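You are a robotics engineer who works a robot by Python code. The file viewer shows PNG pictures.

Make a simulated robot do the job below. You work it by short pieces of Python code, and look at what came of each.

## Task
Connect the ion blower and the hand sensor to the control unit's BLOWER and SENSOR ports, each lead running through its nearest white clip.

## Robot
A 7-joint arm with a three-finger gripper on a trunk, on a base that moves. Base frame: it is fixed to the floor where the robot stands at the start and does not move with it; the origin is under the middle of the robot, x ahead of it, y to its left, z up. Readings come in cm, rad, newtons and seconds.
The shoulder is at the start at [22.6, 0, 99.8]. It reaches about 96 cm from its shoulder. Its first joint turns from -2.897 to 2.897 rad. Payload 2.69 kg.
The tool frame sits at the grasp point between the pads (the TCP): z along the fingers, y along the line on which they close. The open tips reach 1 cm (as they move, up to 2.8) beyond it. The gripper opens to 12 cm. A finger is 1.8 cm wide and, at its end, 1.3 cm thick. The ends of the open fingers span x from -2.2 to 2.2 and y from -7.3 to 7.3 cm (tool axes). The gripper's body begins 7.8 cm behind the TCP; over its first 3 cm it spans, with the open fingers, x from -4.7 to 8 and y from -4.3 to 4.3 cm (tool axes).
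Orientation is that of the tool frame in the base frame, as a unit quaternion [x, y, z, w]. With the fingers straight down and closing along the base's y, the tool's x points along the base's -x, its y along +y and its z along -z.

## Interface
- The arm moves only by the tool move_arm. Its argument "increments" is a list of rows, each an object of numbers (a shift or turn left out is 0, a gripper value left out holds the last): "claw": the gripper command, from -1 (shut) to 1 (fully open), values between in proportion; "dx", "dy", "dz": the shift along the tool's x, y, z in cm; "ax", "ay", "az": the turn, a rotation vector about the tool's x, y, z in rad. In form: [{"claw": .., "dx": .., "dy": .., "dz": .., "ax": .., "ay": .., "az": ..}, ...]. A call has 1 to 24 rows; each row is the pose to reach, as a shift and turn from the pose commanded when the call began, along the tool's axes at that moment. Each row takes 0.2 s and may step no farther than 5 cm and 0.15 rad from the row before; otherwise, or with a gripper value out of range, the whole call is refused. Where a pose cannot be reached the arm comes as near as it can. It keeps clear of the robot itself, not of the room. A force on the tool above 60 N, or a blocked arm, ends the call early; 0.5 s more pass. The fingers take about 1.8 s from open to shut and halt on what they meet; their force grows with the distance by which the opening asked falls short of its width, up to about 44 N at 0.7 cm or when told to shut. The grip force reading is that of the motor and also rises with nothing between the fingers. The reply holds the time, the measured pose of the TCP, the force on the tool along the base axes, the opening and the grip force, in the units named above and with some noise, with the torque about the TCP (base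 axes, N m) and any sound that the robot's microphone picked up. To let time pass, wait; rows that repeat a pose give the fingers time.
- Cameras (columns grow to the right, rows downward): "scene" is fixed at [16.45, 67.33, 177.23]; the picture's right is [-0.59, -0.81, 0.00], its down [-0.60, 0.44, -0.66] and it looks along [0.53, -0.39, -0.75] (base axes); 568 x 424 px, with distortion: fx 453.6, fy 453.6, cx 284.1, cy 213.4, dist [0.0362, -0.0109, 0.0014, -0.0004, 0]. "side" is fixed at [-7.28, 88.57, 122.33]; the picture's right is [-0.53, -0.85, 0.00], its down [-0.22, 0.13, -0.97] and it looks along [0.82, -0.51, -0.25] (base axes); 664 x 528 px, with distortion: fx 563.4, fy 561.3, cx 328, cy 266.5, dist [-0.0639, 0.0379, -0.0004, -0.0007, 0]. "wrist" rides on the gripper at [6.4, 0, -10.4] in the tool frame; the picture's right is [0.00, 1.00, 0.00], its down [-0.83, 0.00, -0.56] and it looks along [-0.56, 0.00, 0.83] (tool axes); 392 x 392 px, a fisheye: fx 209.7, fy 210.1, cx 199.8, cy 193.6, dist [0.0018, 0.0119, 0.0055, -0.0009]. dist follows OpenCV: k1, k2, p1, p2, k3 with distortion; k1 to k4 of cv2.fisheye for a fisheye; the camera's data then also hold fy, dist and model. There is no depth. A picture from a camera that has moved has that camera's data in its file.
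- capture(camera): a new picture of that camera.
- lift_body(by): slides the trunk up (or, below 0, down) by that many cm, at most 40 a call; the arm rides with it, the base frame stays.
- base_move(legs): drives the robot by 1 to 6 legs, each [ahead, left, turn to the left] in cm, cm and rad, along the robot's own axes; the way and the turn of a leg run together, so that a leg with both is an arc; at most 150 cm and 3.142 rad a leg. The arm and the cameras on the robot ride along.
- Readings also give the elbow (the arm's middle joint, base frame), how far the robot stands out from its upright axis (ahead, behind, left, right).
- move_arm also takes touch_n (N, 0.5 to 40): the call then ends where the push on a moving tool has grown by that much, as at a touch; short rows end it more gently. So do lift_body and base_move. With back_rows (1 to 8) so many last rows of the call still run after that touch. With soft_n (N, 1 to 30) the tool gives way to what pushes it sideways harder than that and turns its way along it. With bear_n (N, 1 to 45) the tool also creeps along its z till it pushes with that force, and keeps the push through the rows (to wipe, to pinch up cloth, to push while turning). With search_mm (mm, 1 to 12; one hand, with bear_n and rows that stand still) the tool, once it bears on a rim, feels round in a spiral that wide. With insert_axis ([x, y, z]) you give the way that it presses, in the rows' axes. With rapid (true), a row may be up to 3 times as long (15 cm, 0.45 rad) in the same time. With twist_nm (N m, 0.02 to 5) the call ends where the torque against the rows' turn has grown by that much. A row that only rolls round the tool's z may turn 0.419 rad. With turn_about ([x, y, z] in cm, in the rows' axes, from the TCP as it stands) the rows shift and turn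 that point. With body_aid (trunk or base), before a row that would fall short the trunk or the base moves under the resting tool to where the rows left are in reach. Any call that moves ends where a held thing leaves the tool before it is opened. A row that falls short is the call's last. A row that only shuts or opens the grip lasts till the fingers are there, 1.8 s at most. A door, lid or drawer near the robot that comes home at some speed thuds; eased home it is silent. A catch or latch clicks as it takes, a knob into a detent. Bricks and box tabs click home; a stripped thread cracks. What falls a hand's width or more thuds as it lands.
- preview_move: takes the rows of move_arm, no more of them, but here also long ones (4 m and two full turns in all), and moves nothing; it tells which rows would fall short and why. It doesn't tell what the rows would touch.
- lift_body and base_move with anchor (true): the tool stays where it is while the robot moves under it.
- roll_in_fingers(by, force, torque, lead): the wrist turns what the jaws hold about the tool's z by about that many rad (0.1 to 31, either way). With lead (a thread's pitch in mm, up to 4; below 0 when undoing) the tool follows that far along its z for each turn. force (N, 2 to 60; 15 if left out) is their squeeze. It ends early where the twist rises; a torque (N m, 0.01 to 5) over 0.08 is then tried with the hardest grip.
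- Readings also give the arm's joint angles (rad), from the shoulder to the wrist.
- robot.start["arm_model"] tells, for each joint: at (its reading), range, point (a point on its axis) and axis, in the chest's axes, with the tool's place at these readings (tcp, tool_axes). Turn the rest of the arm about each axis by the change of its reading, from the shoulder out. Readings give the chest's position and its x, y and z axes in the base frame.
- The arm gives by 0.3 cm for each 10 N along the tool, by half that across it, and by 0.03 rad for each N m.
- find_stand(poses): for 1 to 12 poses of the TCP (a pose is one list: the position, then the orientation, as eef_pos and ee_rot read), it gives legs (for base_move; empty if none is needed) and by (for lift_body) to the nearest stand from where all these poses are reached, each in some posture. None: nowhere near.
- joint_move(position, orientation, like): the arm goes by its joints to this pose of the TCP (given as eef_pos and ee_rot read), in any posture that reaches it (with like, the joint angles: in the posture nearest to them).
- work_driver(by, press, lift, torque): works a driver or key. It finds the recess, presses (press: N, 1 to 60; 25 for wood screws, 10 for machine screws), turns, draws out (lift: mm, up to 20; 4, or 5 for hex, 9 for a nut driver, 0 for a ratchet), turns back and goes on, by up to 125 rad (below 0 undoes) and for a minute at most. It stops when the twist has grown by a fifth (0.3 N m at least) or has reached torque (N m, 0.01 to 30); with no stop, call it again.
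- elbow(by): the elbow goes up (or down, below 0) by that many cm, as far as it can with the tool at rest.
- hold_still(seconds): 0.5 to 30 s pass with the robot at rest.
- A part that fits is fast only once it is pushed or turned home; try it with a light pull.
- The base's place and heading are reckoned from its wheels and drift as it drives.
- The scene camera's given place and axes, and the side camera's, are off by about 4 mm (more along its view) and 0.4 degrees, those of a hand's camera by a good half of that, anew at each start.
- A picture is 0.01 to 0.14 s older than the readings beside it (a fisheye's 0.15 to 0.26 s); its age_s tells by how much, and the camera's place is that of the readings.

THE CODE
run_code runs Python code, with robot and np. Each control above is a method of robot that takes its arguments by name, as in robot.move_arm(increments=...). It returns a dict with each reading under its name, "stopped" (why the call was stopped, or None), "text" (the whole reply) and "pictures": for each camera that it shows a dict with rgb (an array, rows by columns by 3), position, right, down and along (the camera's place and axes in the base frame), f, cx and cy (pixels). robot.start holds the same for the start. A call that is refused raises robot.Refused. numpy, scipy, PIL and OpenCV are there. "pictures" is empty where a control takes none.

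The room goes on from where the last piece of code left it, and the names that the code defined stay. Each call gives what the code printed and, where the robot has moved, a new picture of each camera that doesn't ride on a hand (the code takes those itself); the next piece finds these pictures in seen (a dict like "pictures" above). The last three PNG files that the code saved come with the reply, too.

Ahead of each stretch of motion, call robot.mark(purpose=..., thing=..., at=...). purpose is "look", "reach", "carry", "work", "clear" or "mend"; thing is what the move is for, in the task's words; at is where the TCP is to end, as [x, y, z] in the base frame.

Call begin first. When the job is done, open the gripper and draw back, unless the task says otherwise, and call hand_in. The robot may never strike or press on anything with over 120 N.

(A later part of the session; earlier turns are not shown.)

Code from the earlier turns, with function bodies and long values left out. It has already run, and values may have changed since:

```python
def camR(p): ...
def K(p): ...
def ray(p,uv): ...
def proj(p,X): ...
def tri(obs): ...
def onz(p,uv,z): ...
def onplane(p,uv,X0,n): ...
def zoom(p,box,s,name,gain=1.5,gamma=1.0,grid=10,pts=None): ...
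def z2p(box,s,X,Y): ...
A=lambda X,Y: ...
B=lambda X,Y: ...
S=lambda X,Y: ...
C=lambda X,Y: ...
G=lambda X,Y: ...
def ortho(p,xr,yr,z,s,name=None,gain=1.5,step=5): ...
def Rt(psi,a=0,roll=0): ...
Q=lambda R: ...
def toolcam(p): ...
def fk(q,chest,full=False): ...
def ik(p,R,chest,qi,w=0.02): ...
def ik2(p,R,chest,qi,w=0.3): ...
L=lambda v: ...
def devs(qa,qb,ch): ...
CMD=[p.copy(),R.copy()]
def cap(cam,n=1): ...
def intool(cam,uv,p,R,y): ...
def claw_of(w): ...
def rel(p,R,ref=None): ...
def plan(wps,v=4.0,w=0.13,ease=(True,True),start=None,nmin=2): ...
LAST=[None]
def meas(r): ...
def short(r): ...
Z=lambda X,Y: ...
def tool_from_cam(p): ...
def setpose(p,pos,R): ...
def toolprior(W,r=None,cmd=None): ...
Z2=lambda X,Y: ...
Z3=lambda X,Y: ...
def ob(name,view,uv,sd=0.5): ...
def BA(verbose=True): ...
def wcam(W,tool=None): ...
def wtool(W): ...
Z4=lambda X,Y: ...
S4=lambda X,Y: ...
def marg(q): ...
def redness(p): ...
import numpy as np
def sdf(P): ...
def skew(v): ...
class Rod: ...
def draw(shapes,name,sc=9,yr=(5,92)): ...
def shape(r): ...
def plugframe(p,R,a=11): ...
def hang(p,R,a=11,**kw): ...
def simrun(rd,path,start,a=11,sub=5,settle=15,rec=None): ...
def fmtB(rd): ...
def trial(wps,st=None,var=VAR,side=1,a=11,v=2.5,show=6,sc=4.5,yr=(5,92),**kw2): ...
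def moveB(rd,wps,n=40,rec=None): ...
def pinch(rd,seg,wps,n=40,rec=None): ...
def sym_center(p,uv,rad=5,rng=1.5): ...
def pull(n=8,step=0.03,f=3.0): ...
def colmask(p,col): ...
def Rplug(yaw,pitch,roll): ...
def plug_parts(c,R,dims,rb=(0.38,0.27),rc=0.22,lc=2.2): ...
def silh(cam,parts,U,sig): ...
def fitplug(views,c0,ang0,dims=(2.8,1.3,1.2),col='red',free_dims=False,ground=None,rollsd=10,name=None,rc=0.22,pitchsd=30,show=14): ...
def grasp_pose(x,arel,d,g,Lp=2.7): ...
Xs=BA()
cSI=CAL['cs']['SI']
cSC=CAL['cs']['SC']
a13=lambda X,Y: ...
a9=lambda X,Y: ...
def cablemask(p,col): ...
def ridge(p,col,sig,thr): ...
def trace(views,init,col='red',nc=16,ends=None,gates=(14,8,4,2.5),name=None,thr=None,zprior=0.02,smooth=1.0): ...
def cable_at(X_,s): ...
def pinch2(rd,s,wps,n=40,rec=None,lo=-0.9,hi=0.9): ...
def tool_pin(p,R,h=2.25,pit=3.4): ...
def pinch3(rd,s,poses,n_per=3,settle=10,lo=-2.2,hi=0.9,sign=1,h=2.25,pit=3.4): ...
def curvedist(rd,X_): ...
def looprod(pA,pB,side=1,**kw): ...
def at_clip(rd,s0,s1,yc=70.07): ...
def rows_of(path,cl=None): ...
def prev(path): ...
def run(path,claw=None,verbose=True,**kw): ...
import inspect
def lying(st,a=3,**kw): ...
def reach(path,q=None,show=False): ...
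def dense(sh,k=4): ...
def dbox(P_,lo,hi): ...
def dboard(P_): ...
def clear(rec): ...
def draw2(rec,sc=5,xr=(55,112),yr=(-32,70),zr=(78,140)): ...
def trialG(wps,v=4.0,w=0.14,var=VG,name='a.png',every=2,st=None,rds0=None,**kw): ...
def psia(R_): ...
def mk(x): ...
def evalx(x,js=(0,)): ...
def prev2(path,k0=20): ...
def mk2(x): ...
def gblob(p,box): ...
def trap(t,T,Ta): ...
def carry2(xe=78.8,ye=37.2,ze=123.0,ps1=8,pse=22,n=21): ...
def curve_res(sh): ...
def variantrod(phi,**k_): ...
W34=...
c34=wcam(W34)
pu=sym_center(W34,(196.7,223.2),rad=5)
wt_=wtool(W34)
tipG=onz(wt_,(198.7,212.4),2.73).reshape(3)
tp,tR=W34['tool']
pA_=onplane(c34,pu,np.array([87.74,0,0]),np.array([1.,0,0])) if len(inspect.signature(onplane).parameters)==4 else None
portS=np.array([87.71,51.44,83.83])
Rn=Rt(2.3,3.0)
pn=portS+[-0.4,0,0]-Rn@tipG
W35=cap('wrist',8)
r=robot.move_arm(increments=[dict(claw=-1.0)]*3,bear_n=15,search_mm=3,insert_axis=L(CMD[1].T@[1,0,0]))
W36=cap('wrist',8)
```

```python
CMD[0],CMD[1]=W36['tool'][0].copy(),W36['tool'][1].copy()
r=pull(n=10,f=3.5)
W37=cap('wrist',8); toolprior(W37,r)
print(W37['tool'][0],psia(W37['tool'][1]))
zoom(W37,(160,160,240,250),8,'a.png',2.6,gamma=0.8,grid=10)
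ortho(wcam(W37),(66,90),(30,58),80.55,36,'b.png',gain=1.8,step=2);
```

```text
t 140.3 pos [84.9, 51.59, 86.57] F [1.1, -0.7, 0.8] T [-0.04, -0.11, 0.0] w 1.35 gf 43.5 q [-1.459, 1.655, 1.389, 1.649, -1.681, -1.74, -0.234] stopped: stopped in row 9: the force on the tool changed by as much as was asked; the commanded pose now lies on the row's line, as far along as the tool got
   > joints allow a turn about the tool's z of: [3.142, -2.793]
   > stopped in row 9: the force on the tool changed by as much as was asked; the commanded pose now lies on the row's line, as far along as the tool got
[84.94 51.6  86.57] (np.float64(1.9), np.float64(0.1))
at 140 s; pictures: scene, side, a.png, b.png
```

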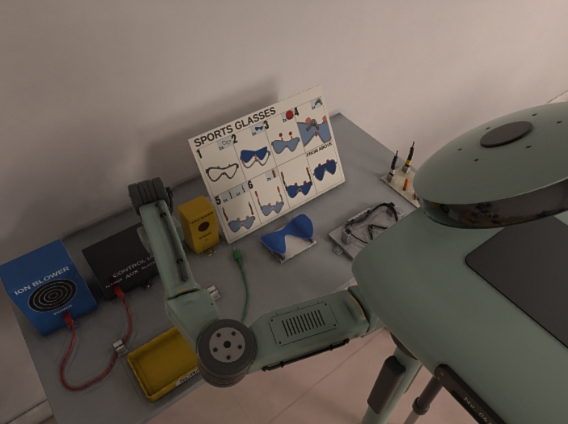

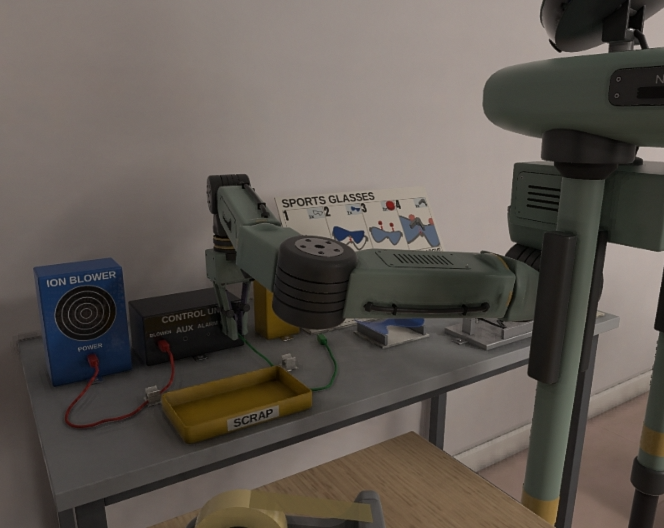

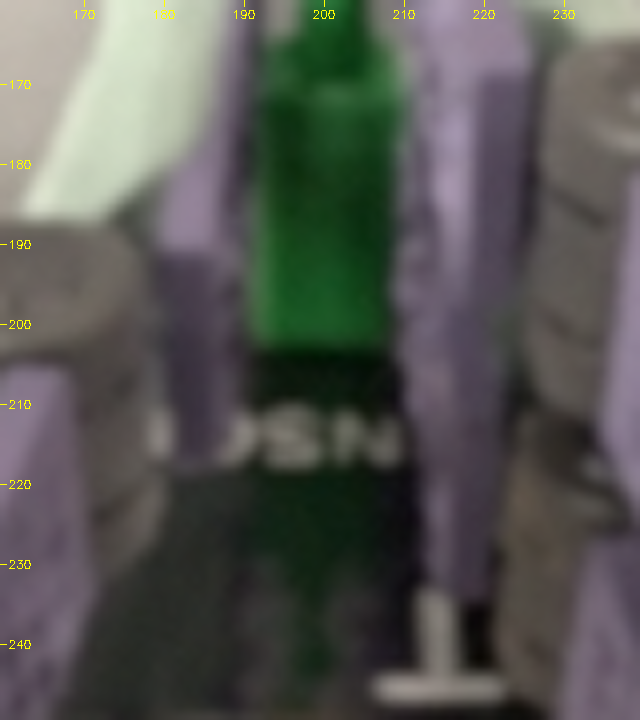

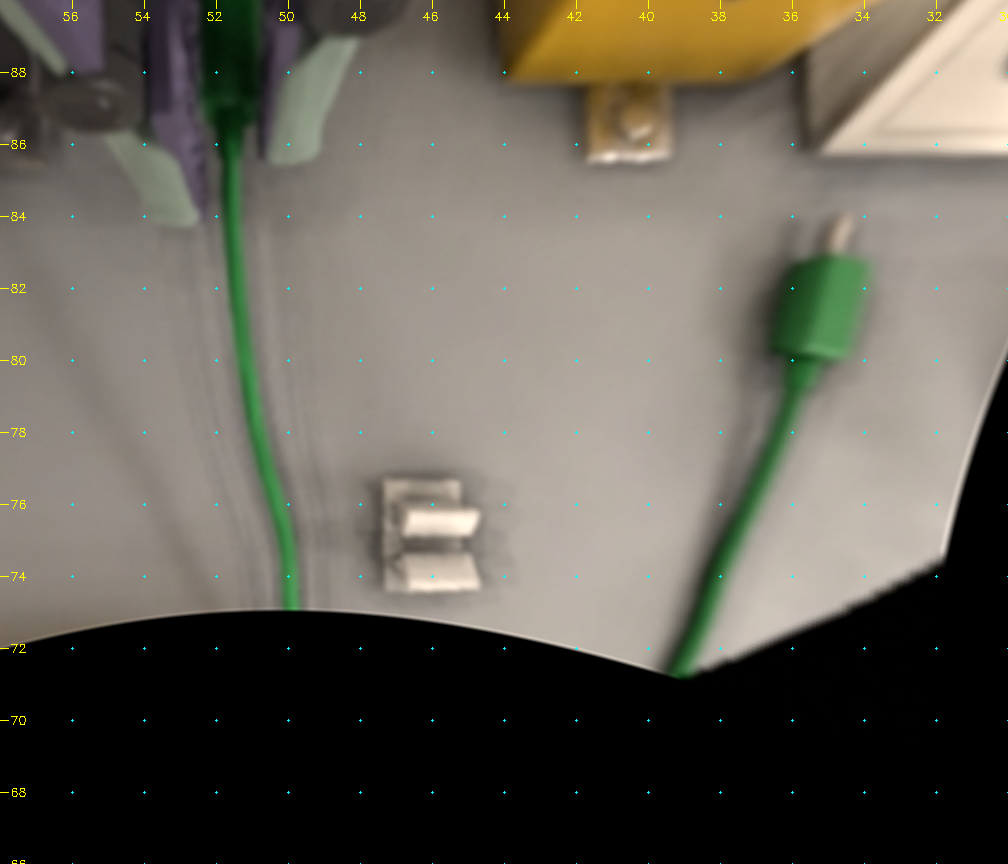

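```python
c37=wcam(W37); SCs=cap('scene',6); SIs=cap('side',6)
xG1n=fitplug([(c37,W37),(cSC,SCs)],np.array([81.4,35.3,80.55]),(-15,0,0),dims=(2.62,1.26,1.1),col='green',free_dims=False,ground=80.0,name='a.png',rc=0.25,pitchsd=5,rollsd=10)
print(xG1n)
xG1w=fitplug([(c37,W37)],np.array([81.4,35.3,80.55]),(-15,0,0),dims=(2.62,1.26,1.1),col='green',free_dims=False,ground=80.0,name=None,rc=0.25,pitchsd=5,rollsd=10)
print(xG1w)
zoom(W34,(100,25,160,90),12,'b.png',1.3,grid=10)
ortho(c34,(71,79),(42,50),81.9,100,'c.png',gain=1.3,step=1);
```

```text
[ 81.37  35.32  80.53 -14.82  -0.    -0.82   2.62   1.26   1.1 ]
[ 81.35  35.54  80.76 -20.95  -7.1   -5.88   2.62   1.26   1.1 ]
at 140 s; pictures: a.png, b.png, c.png
```

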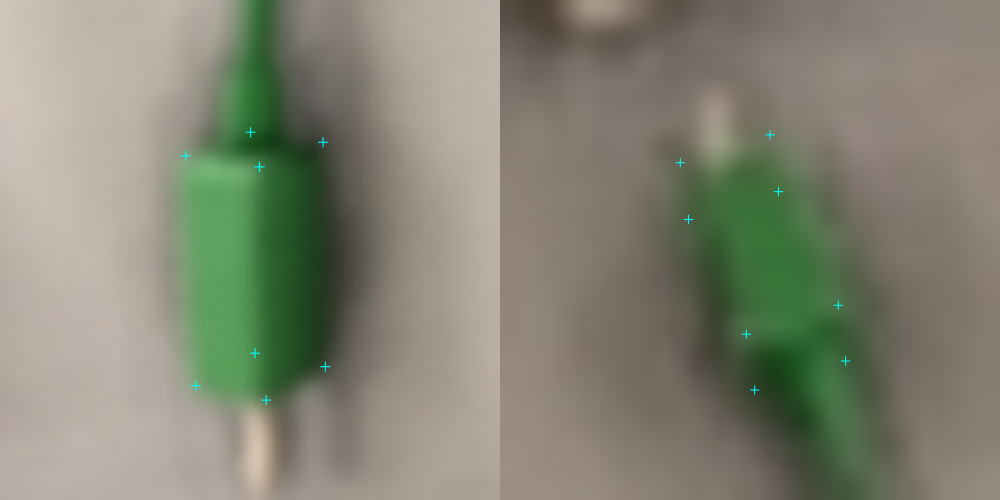

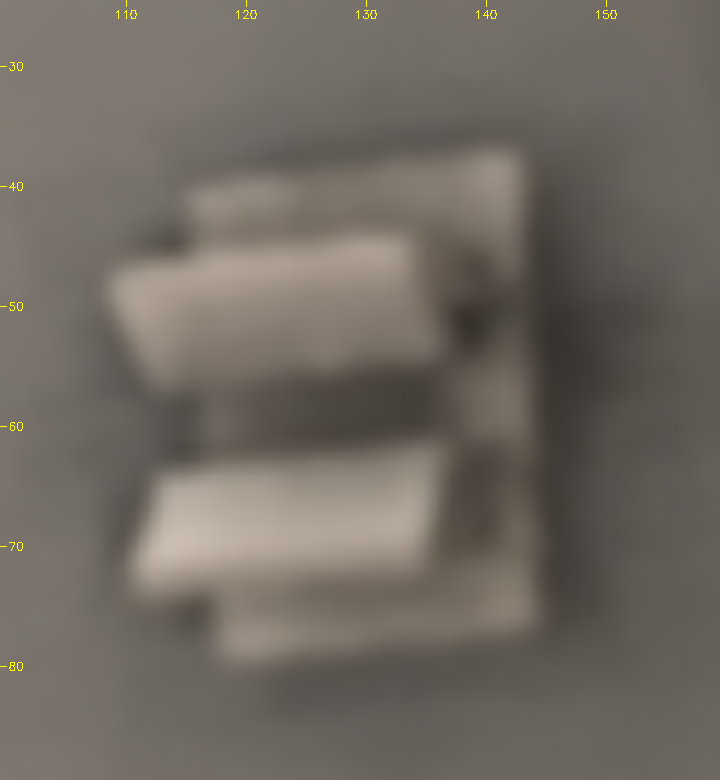

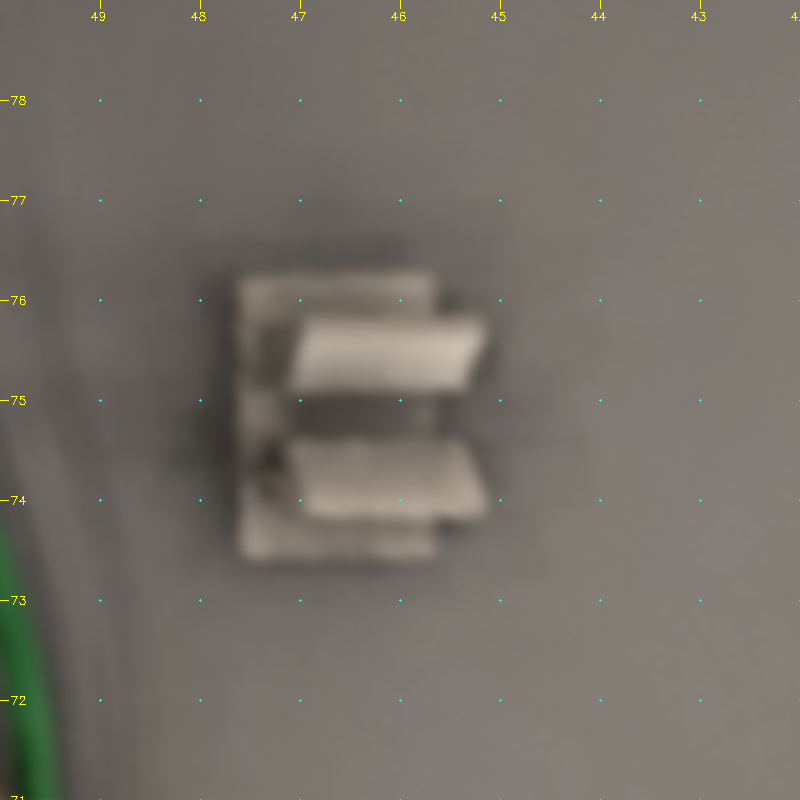

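```python
CMD[0],CMD[1]=W37['tool'][0].copy(),W37['tool'][1].copy()
gG1=grasp_pose(np.r_[xG1n[:4],0,0],6,2.6,2.6,Lp=2.62); print(gG1[0])
robot.mark(purpose='clear',thing='green plug in the SENSOR port',at=[83.6,51.2,89.2])
p0_=CMD[0].copy(); R0_=CMD[1].copy()
hv1=(gG1[0]+[0,0,2.4],gG1[1])
pth=plan([(p0_+[-0.5,0,1.6],R0_),((83.2,49.5,89.6),Rt(0,2)),((81,41,89.6),Rt(-9,5)),(gG1[0]+[0.1,0.5,4.3],gG1[1]),hv1],v=3.0,w=0.1)
for p_,R_ in pth: print(p_.round(2),psia(R_))
r=run([(p0_,R0_)]*2+pth[:2],[claw_of(3.0)]*4)
robot.mark(purpose='reach',thing='free green plug',at=L(gG1[0]))
r=run(pth[2:]+[pth[-1]],claw_of(3.0))
W38=cap('wrist',8); toolprior(W38,r,CMD)
zoom(W38,(0,0,392,392),2,'a.png',1.6,grid=50); zoom(W38,(160,110,250,210),9,'b.png',1.5,grid=10)
```

```text
[79.86 35.72 83.12]
[84.65 51.6  87.66] (np.float64(1.9), np.float64(0.1))
[83.69 50.6  89.27] (np.float64(0.8), np.float64(1.2))
[82.68 48.02 89.6 ] (np.float64(-1.7), np.float64(2.6))
[81.95 45.28 89.6 ] (np.float64(-4.6), np.float64(3.5))
[81.34 42.52 89.6 ] (np.float64(-7.4), np.float64(4.5))
[80.72 39.77 89.44] (np.float64(-10.3), np.float64(5.2))
[80.17 37.23 88.37] (np.float64(-13.1), np.float64(5.7))
[79.9  35.91 86.63] (np.float64(-14.8), np.float64(6.0))
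[79.86 35.72 85.52] (np.float64(-14.8), np.float64(6.0))
t 142.0 pos [83.55, 50.65, 89.24] F [-0.1, 0.1, 0.6] T [0.0, 0.02, -0.03] w 2.95 gf 0.0 q [-1.497, 1.709, 1.361, 1.709, -1.735, -1.737, -0.248] stopped: None
   > joints allow a turn about the tool's z of: [3.142, -2.793]
   elbow [48.08, 55.78, 105.55] err to last row [-0.14  0.05 -0.03] [ 0.27  0.09 -0.08]
t 143.8 pos [79.8, 35.6, 85.51] F [0.1, -0.3, 0.1] T [0.01, 0.01, 0.01] w 2.95 gf 0.0 q [-1.506, 1.644, 1.351, 2.171, -1.712, -1.62, -0.421] stopped: None
   > joints allow a turn about the tool's z of: [3.316, -2.618]
   elbow [47.6, 55.9, 103.33] err to last row [-0.06 -0.12 -0.01] [0.23 0.31 0.22]
at 144 s; pictures: scene, side, a.png, b.png
```

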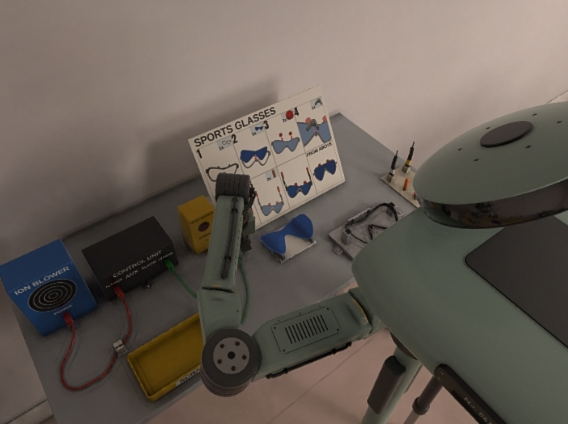

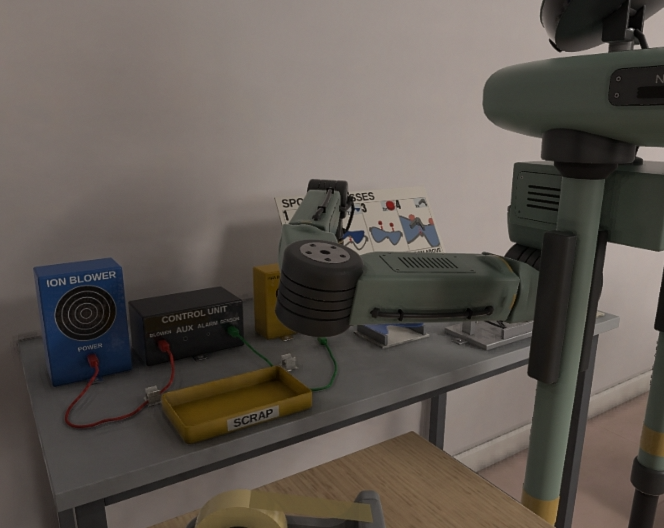

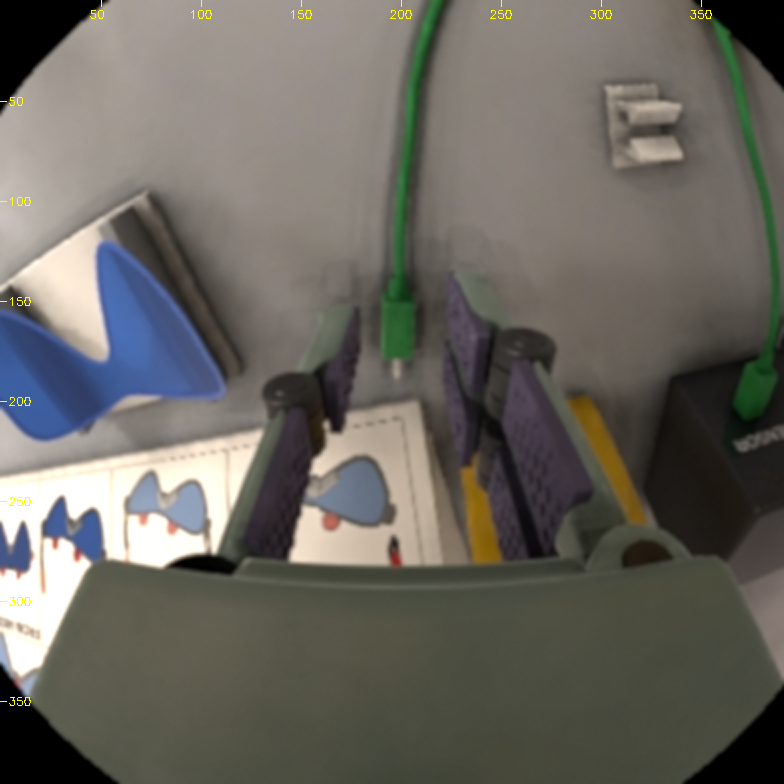

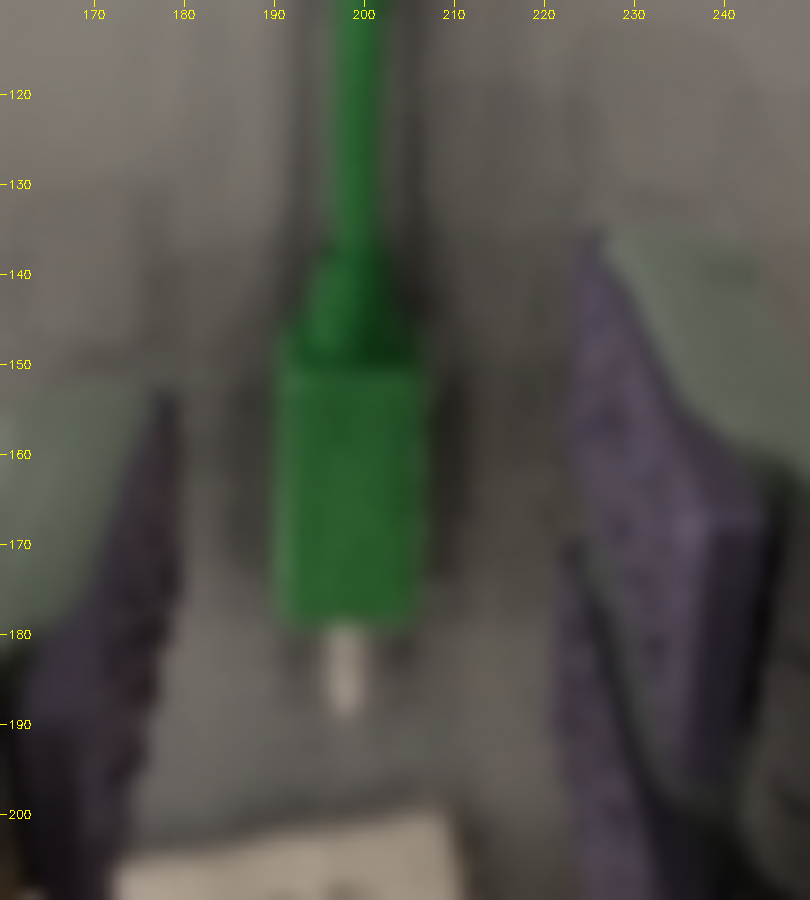

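```python
c38=wcam(W38)
cs=np.array([onz(c38,u,81.1) for u in [(190.6,150.4),(207.0,150.4),(190.5,179.2),(205.8,179.2)]]).reshape(4,3)
d=cs[2:].mean(0)-cs[:2].mean(0); yw=np.degrees(np.arctan2(d[1],d[0])); print(cs,np.linalg.norm(d),yw,cs.mean(0),np.linalg.norm(cs[0]-cs[1]), onz(c38,(197.9,189.2),80.55))
xG1m=np.r_[cs.mean(0)[:2],80.55,yw,0,0]
gG1=grasp_pose(xG1m,6,2.62,2.58,Lp=np.linalg.norm(d)); print(gG1[0])
CMD[0],CMD[1]=W38['tool'][0].copy(),W38['tool'][1].copy()
pth=plan([gG1],v=0.8,w=0.05)
r=run(pth,claw_of(2.4),touch_n=5)
if not r['stopped']:
    r=run([gG1]*2,-1)
W39=cap('wrist',8); toolprior(W39,r,CMD); print(W39['tool'][0],psia(W39['tool'][1]))
zoom(W39,(160,130,250,230),9,'a.png',1.8,grid=10)
```

```text
[[79.66 34.88 81.1 ]
 [79.98 36.09 81.1 ]
 [82.26 34.13 81.1 ]
 [82.58 35.36 81.1 ]] 2.7038181288087855 -15.827200295749444 [81.12 35.12 81.1 ] 1.2468352127925362 [83.86 34.34 80.55]
[79.64 35.53 83.12]
t 145.4 pos [79.39, 35.65, 83.18] F [0.4, -0.1, -0.5] T [-0.03, 0.03, -0.01] w 2.35 gf 0.0 q [-1.522, 1.602, 1.396, 2.199, -1.656, -1.593, -0.398] stopped: None
   > joints allow a turn about the tool's z of: [3.316, -2.618]
   elbow [47.21, 56.09, 101.79] err to last row [-0.25  0.12  0.06] [-0.09 -0.13 -0.42]
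t 146.6 pos [79.39, 35.65, 83.17] F [0.1, 0.3, -0.6] T [0.0, -0.02, 0.01] w 1.32 gf 43.3 q [-1.522, 1.602, 1.396, 2.199, -1.656, -1.593, -0.398] stopped: None
   > mean force: [0.09, -0.05, -0.17]
   > joints allow a turn about the tool's z of: [3.316, -2.618]
   elbow [47.21, 56.09, 101.79] err to last row [-0.25  0.12  0.05] [-0.09 -0.13 -0.42]
[79.54 35.58 83.13] (np.float64(-16.0), np.float64(6.1))
at 147 s; pictures: scene, side, a.png
```

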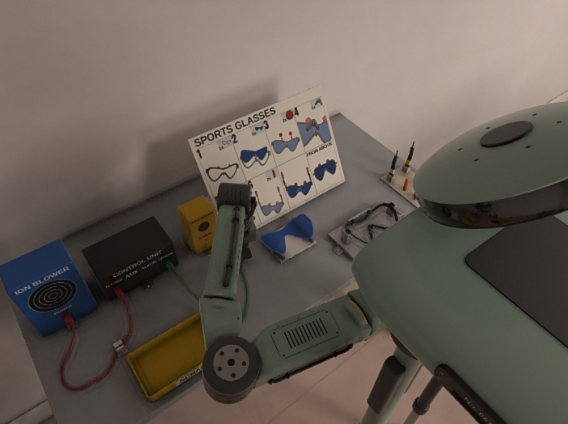

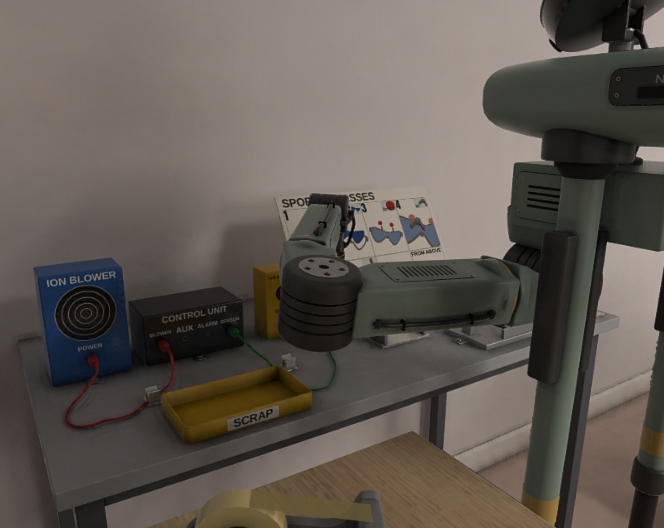

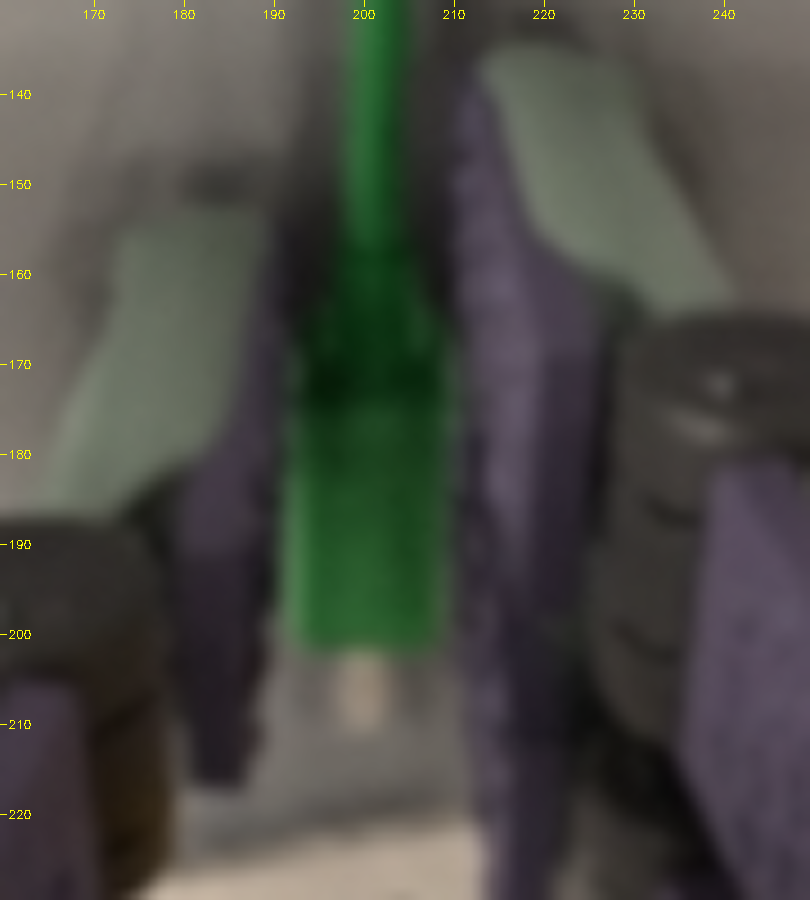

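```python
c39=wcam(W39); tp,tR=W39['tool']
tipG1=(onz(c39,(199.7,210.6),80.55).reshape(3)-tp)@tR; print(tipG1, (onz(c39,(200.1,202.2),81.1).reshape(3)-tp)@tR)
ps_=[]
for W_,c_ in ((W34,c34),(W37,c37)):
    u0=proj(c_,Xs['signal']); u=sym_center(W_,u0+[-1,-0.3],rad=4,rng=2); X_=onplane(c_,u,np.array([87.79,0,0]),np.array([1.,0,0])); print(u0,u,X_); ps_.append(X_)
portH=np.mean(ps_,0); portH[2]=83.84; print(portH)
CMD[0],CMD[1]=tp.copy(),tR.copy()
Rn=Rt(1.5,6.0); pn=portH+[-0.6,0,0]-Rn@tipG1; print(pn)
robot.mark(purpose='carry',thing='green plug to the hand sensor SIGNAL port',at=L(pn))
pth=plan([(tp+[0.1,0.5,1.6],tR),((81.0,39.0,86.2),Rt(-3,6)),(pn+[-0.8,0,0],Rn),(pn,Rn)],v=1.6,w=0.08)
print(len(pth))
r=run(pth+[pth[-1]]*2,-1)
W40=cap('wrist',8); toolprior(W40,r,CMD); print(W40['tool'][0],psia(W40['tool'][1]))
zoom(W40,(170,175,230,245),12,'a.png',2.0,gamma=0.9,grid=10,pts=[proj(wtool(W40),tipG1),proj(wtool(W40),tipG1+Rn.T@[0.6,0,0])])
zoom(W40,(0,0,392,392),2,'b.png',1.6,grid=50)
```

```text
[-4.32 -0.08  3.06] [-2.95 -0.05  2.36]
[ 79.8  218.17] [ 78.25 217.66] [87.79 40.09 83.79]
[ 70.92 193.14] [ 69.7  184.24] [87.79 39.29 82.4 ]
[87.79 39.69 83.84]
[82.57 39.65 86.44]
7
t 148.4 pos [82.52, 39.65, 86.49] F [-0.6, 0.2, -0.2] T [0.01, 0.01, 0.01] w 1.32 gf 43.4 q [-1.492, 1.67, 1.365, 2.039, -1.695, -1.623, -0.578] stopped: None
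   > mean force: [0.22, -0.07, -0.09]
   > joints allow a turn about the tool's z of: [3.491, -2.443]
   elbow [48.22, 55.83, 104.29] err to last row [-0.05 -0.    0.05] [ 0.17  0.04 -0.46]
[82.58 39.7  86.5 ] (np.float64(1.3), np.float64(6.0))
at 148 s; pictures: scene, side, a.png, b.png
```

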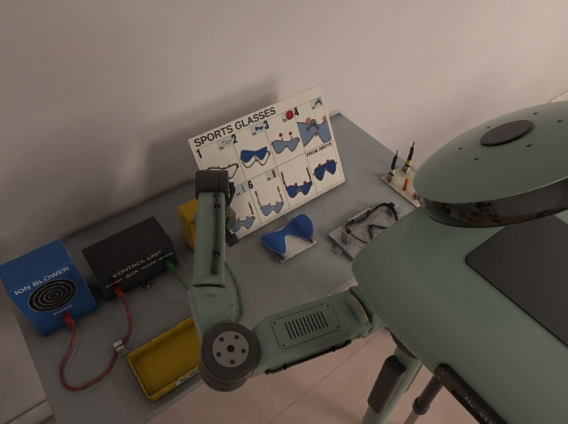

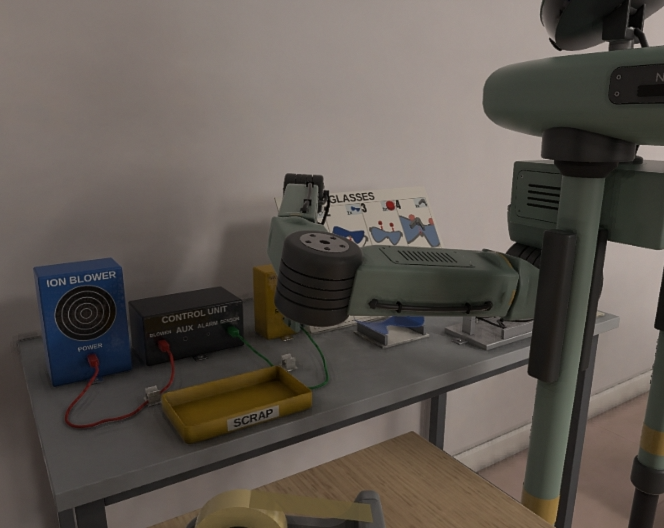

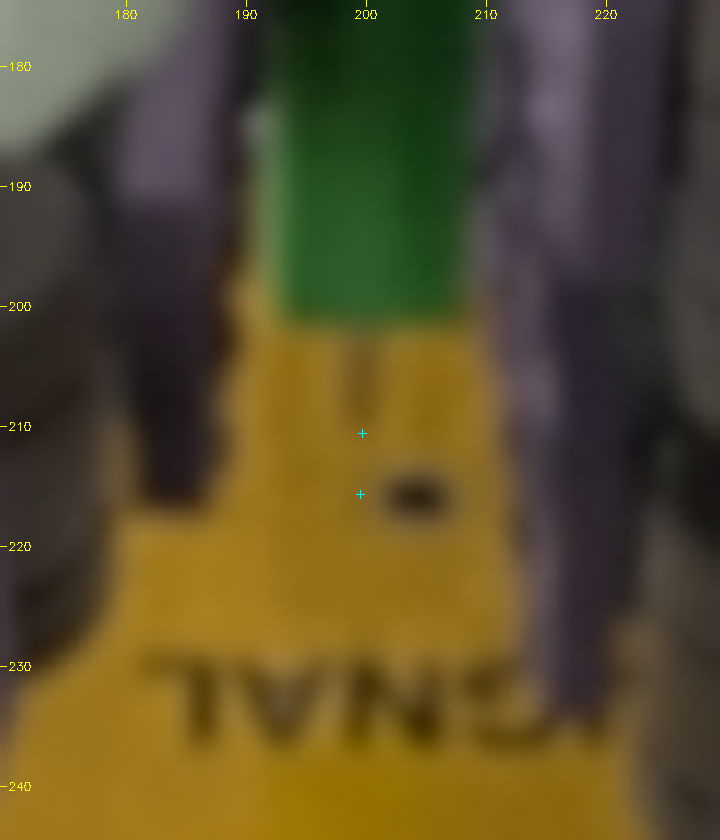

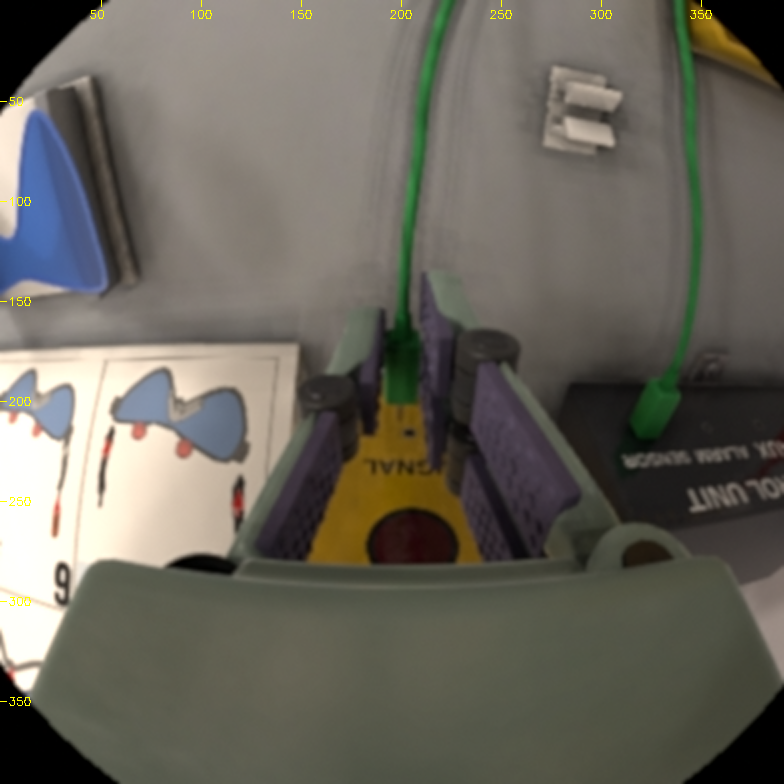

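```python
c40=wcam(W40); tp,tR=W40['tool']; pu=sym_center(W40,(204.2,216.0),rad=4); portH=onplane(c40,pu,np.array([87.79,0,0]),np.array([1.,0,0])); tipb=tp+tR@tipG1; print(pu,portH,tipb)
CMD[0],CMD[1]=tp.copy(),tR.copy()
pn=tp+np.array([0.3,portH[1]-tipb[1]+0.01,0.5*(portH[2]-tipb[2])])
robot.mark(purpose='work',thing='green plug into the hand sensor SIGNAL port',at=L(pn+[1.6,0,0]))
r=run([(pn,tR)]*2,-1)
W41=cap('wrist',4)
zoom(W41,(170,175,230,245),8,'b.png',2.0,gamma=0.9,grid=10,pts=[proj(wtool(W41),tipG1),proj(wtool(W41),tipG1+tR.T@[0.3,0,0])])
r=robot.move_arm(increments=[dict(claw=-1.0)]*3,bear_n=15,search_mm=3,insert_axis=L(CMD[1].T@[1,0,0])); LAST[0]=r; short(r)
W42=cap('wrist',8); toolprior(W42,r)
print(W42['tool'][0],psia(W42['tool'][1]))
zoom(W42,(160,160,240,250),10,'a.png',2.0,gamma=0.9,grid=10)
```

```text
[204.26 216.  ] [87.79 40.13 83.94] [87.2  39.73 83.9 ]
t 149.0 pos [82.88, 40.2, 86.51] F [0.7, 0.8, -0.3] T [0.0, 0.02, -0.03] w 1.32 gf 43.7 q [-1.489, 1.669, 1.367, 2.021, -1.691, -1.625, -0.562] stopped: None
   > joints allow a turn about the tool's z of: [3.491, -2.443]
   elbow [48.34, 55.55, 104.47] err to last row [-0.    0.1  -0.01] [ 0.01 -0.01 -0.28]
t 153.8 pos [84.73, 40.26, 86.62] F [-1.2, 0.3, 2.0] T [0.02, -0.08, -0.01] w 1.32 gf 43.8 q [-1.41, 1.679, 1.382, 1.927, -1.707, -1.665, -0.555] stopped: stopped in row 3: it sank and bears again, or is held from two sides; the commanded pose is now the measured one
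   > mean force: [-5.84, 0.26, 1.04]
   > joints allow a turn about the tool's z of: [3.491, -2.443]
   > the tool went since the first touch: [1.0, -0.01, 0.15]
   > heard: snap
   > stopped in row 3: it sank and bears again, or is held from two sides; the commanded pose is now the measured one
[84.76 40.16 86.65] (np.float64(1.6), np.float64(3.1))
at 154 s; pictures: scene, side, b.png, a.png
```

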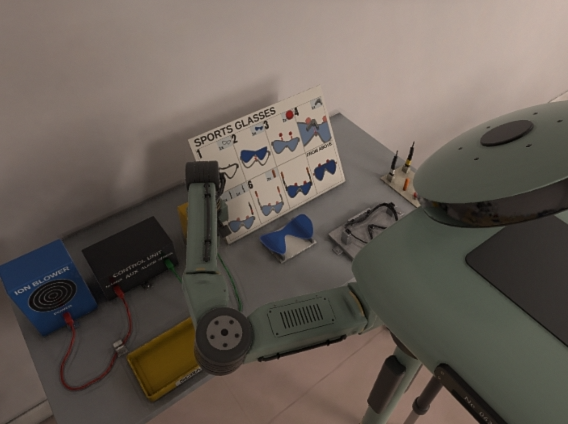

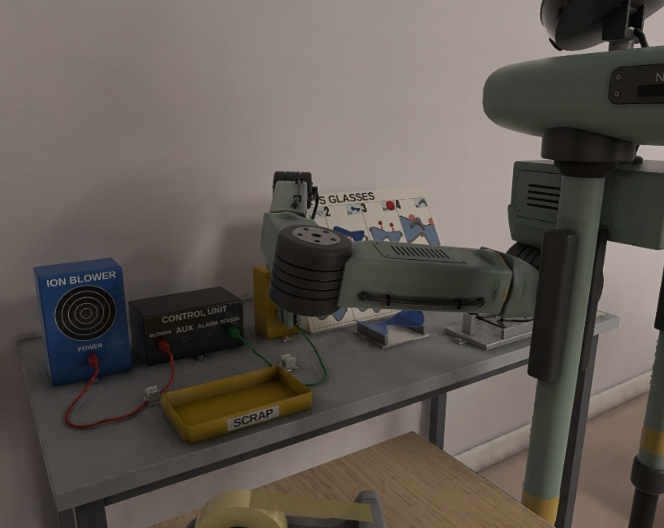

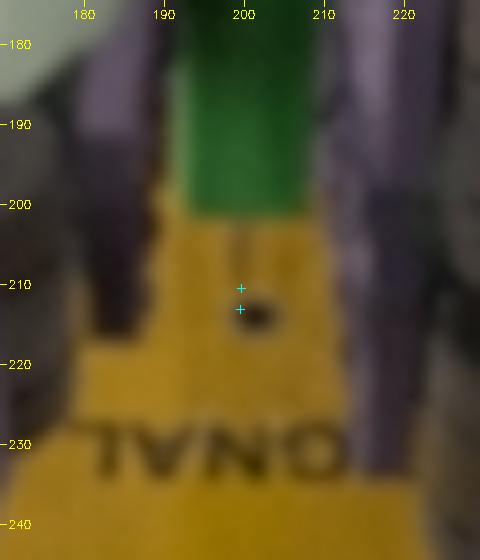

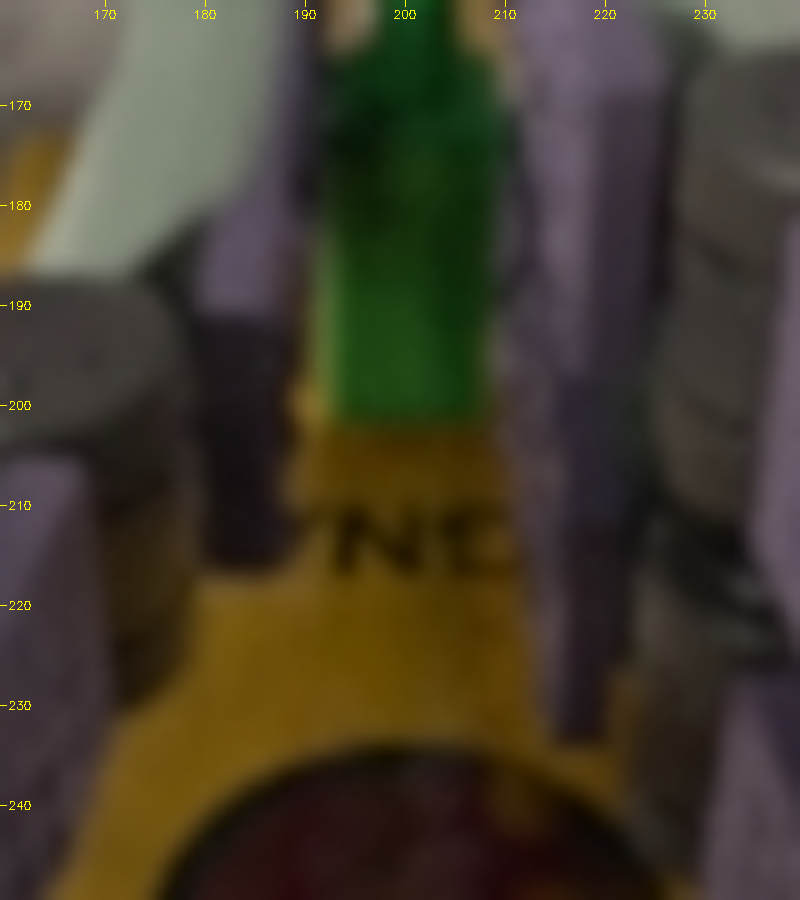

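```python
CMD[0],CMD[1]=W42['tool'][0].copy(),W42['tool'][1].copy()
r=pull(n=10,f=3.5)
W43=cap('wrist',8); toolprior(W43,r)
print(W43['tool'][0],psia(W43['tool'][1]))
SIt=cap('side',8); SCt=cap('scene',8)
zoom(W43,(160,160,240,250),6,'a.png',2.0,gamma=0.9,grid=10)
zoom(SIt,(210,300,350,420),8,'b.png',1.8,grid=10); zoom(SCt,(150,230,270,350),8,'c.png',1.8,grid=10)
```

```text
t 155.6 pos [84.72, 40.26, 86.62] F [-0.5, 1.0, -0.3] T [0.0, -0.07, 0.01] w 1.32 gf 44.0 q [-1.412, 1.679, 1.382, 1.927, -1.707, -1.665, -0.553] stopped: stopped in row 6: the force on the tool changed by as much as was asked; the commanded pose now lies on the row's line, as far along as the tool got
   > joints allow a turn about the tool's z of: [3.491, -2.443]
   > stopped in row 6: the force on the tool changed by as much as was asked; the commanded pose now lies on the row's line, as far along as the tool got
[84.75 40.16 86.65] (np.float64(1.6), np.float64(3.1))
at 156 s; pictures: scene, side, a.png, b.png, c.png
```

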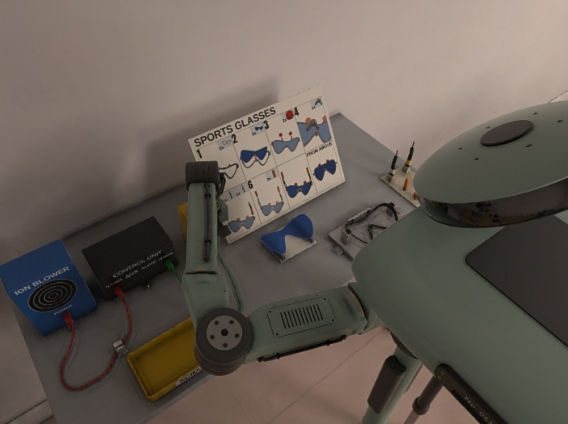

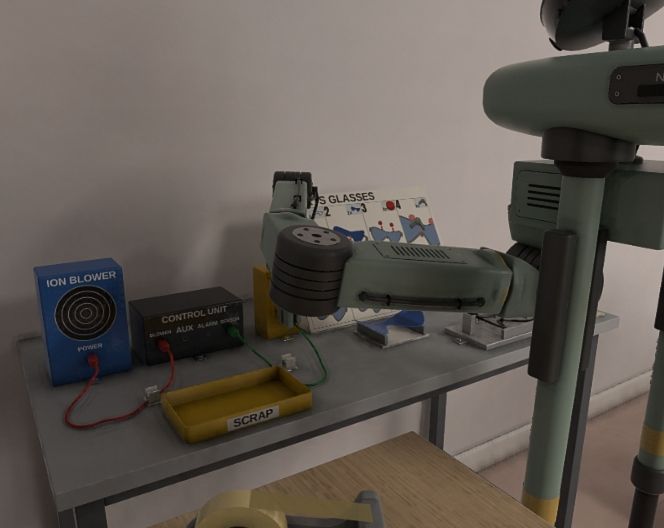

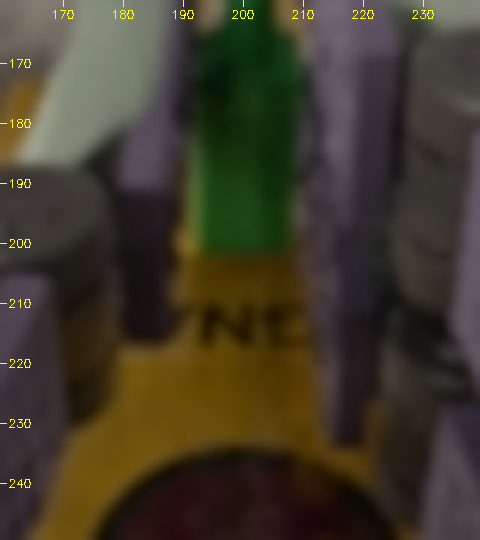

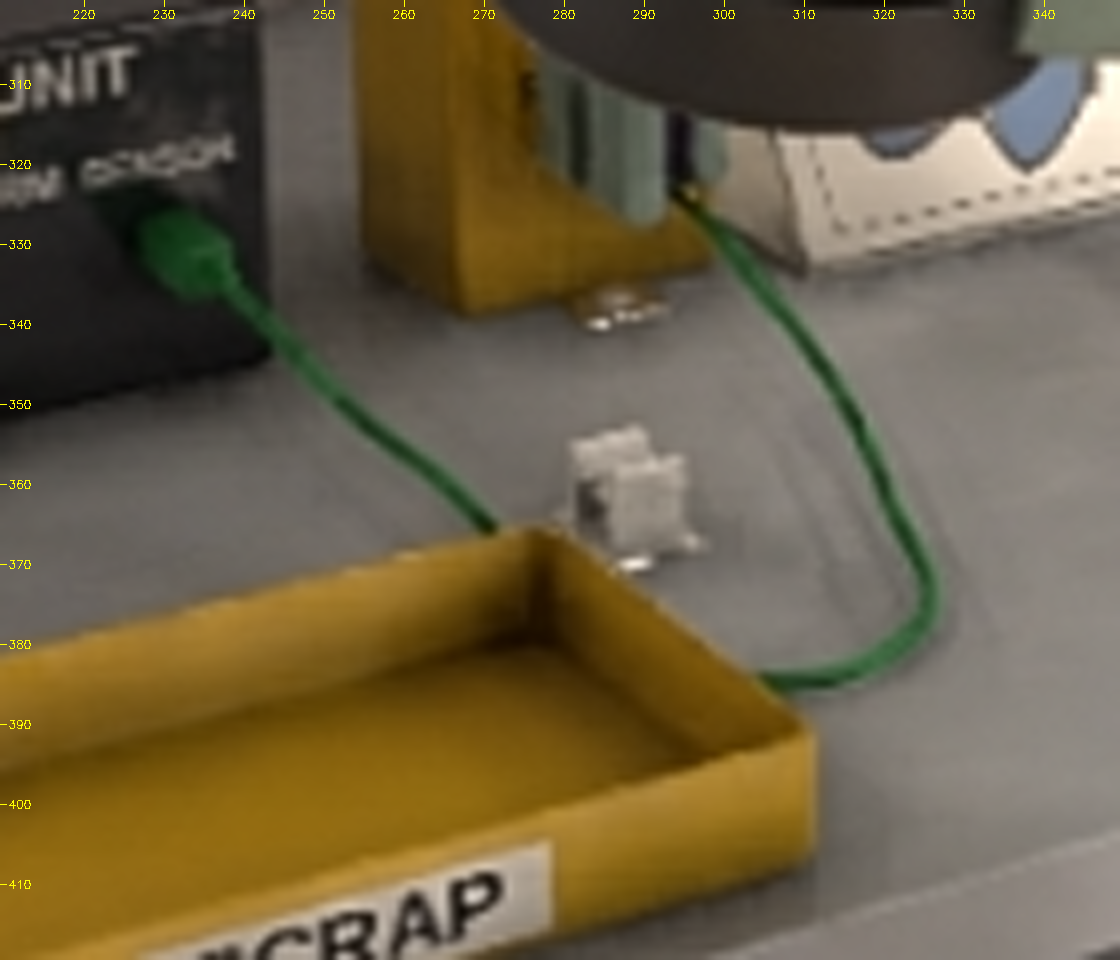

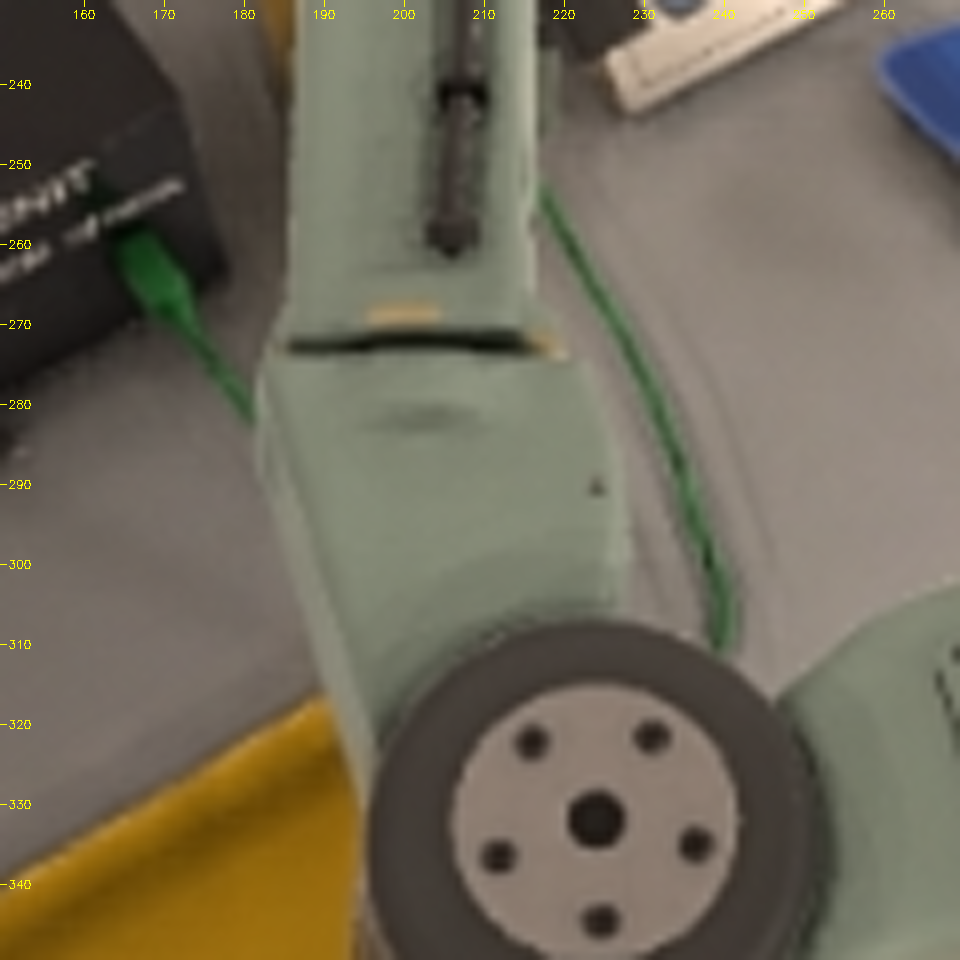

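```python
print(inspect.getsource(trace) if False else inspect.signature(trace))
c43=wcam(W43)
init=np.array([(84.9,40.15,83.84),(80,40,83.3),(75,40.2,82.2),(70,41,81),(66.5,42.5,80.3),(64.8,45.3,80.2),(66.5,48,80.3),(70.5,49.4,81),(75,50.3,82.2),(80,51.2,83.3),(84.9,51.45,83.84)])
zoom(SIt,(210,300,350,420),7,'a.png',1.8,grid=10,pts=proj(cSI,init))
zoom(W43,(0,0,392,392),2,'b.png',1.8,grid=50,pts=proj(c43,init))
try:
    GL=trace([(cSI,SIt),(cSC,SCt),(c43,W43)],init,col='green',ends=(init[0],init[-1]),name='c.png',gates=(8,5,3,2.5))
    print(type(GL),np.array(GL).shape); print(np.array(GL)[::8].round(1))
except Exception as e:
    import traceback; traceback.print_exc()
```

```text
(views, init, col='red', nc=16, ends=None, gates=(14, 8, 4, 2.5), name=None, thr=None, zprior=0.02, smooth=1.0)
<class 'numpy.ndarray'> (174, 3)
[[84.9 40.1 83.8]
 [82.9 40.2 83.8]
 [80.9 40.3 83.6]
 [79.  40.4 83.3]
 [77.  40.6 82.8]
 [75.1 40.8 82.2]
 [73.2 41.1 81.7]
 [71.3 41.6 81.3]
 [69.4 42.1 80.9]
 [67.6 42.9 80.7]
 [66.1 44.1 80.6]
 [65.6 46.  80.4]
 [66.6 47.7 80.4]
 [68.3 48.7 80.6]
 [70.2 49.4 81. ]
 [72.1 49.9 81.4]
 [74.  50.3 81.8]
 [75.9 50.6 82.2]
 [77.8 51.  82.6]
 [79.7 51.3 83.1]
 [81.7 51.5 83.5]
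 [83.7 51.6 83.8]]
at 156 s; pictures: a.png, b.png, c.png
```

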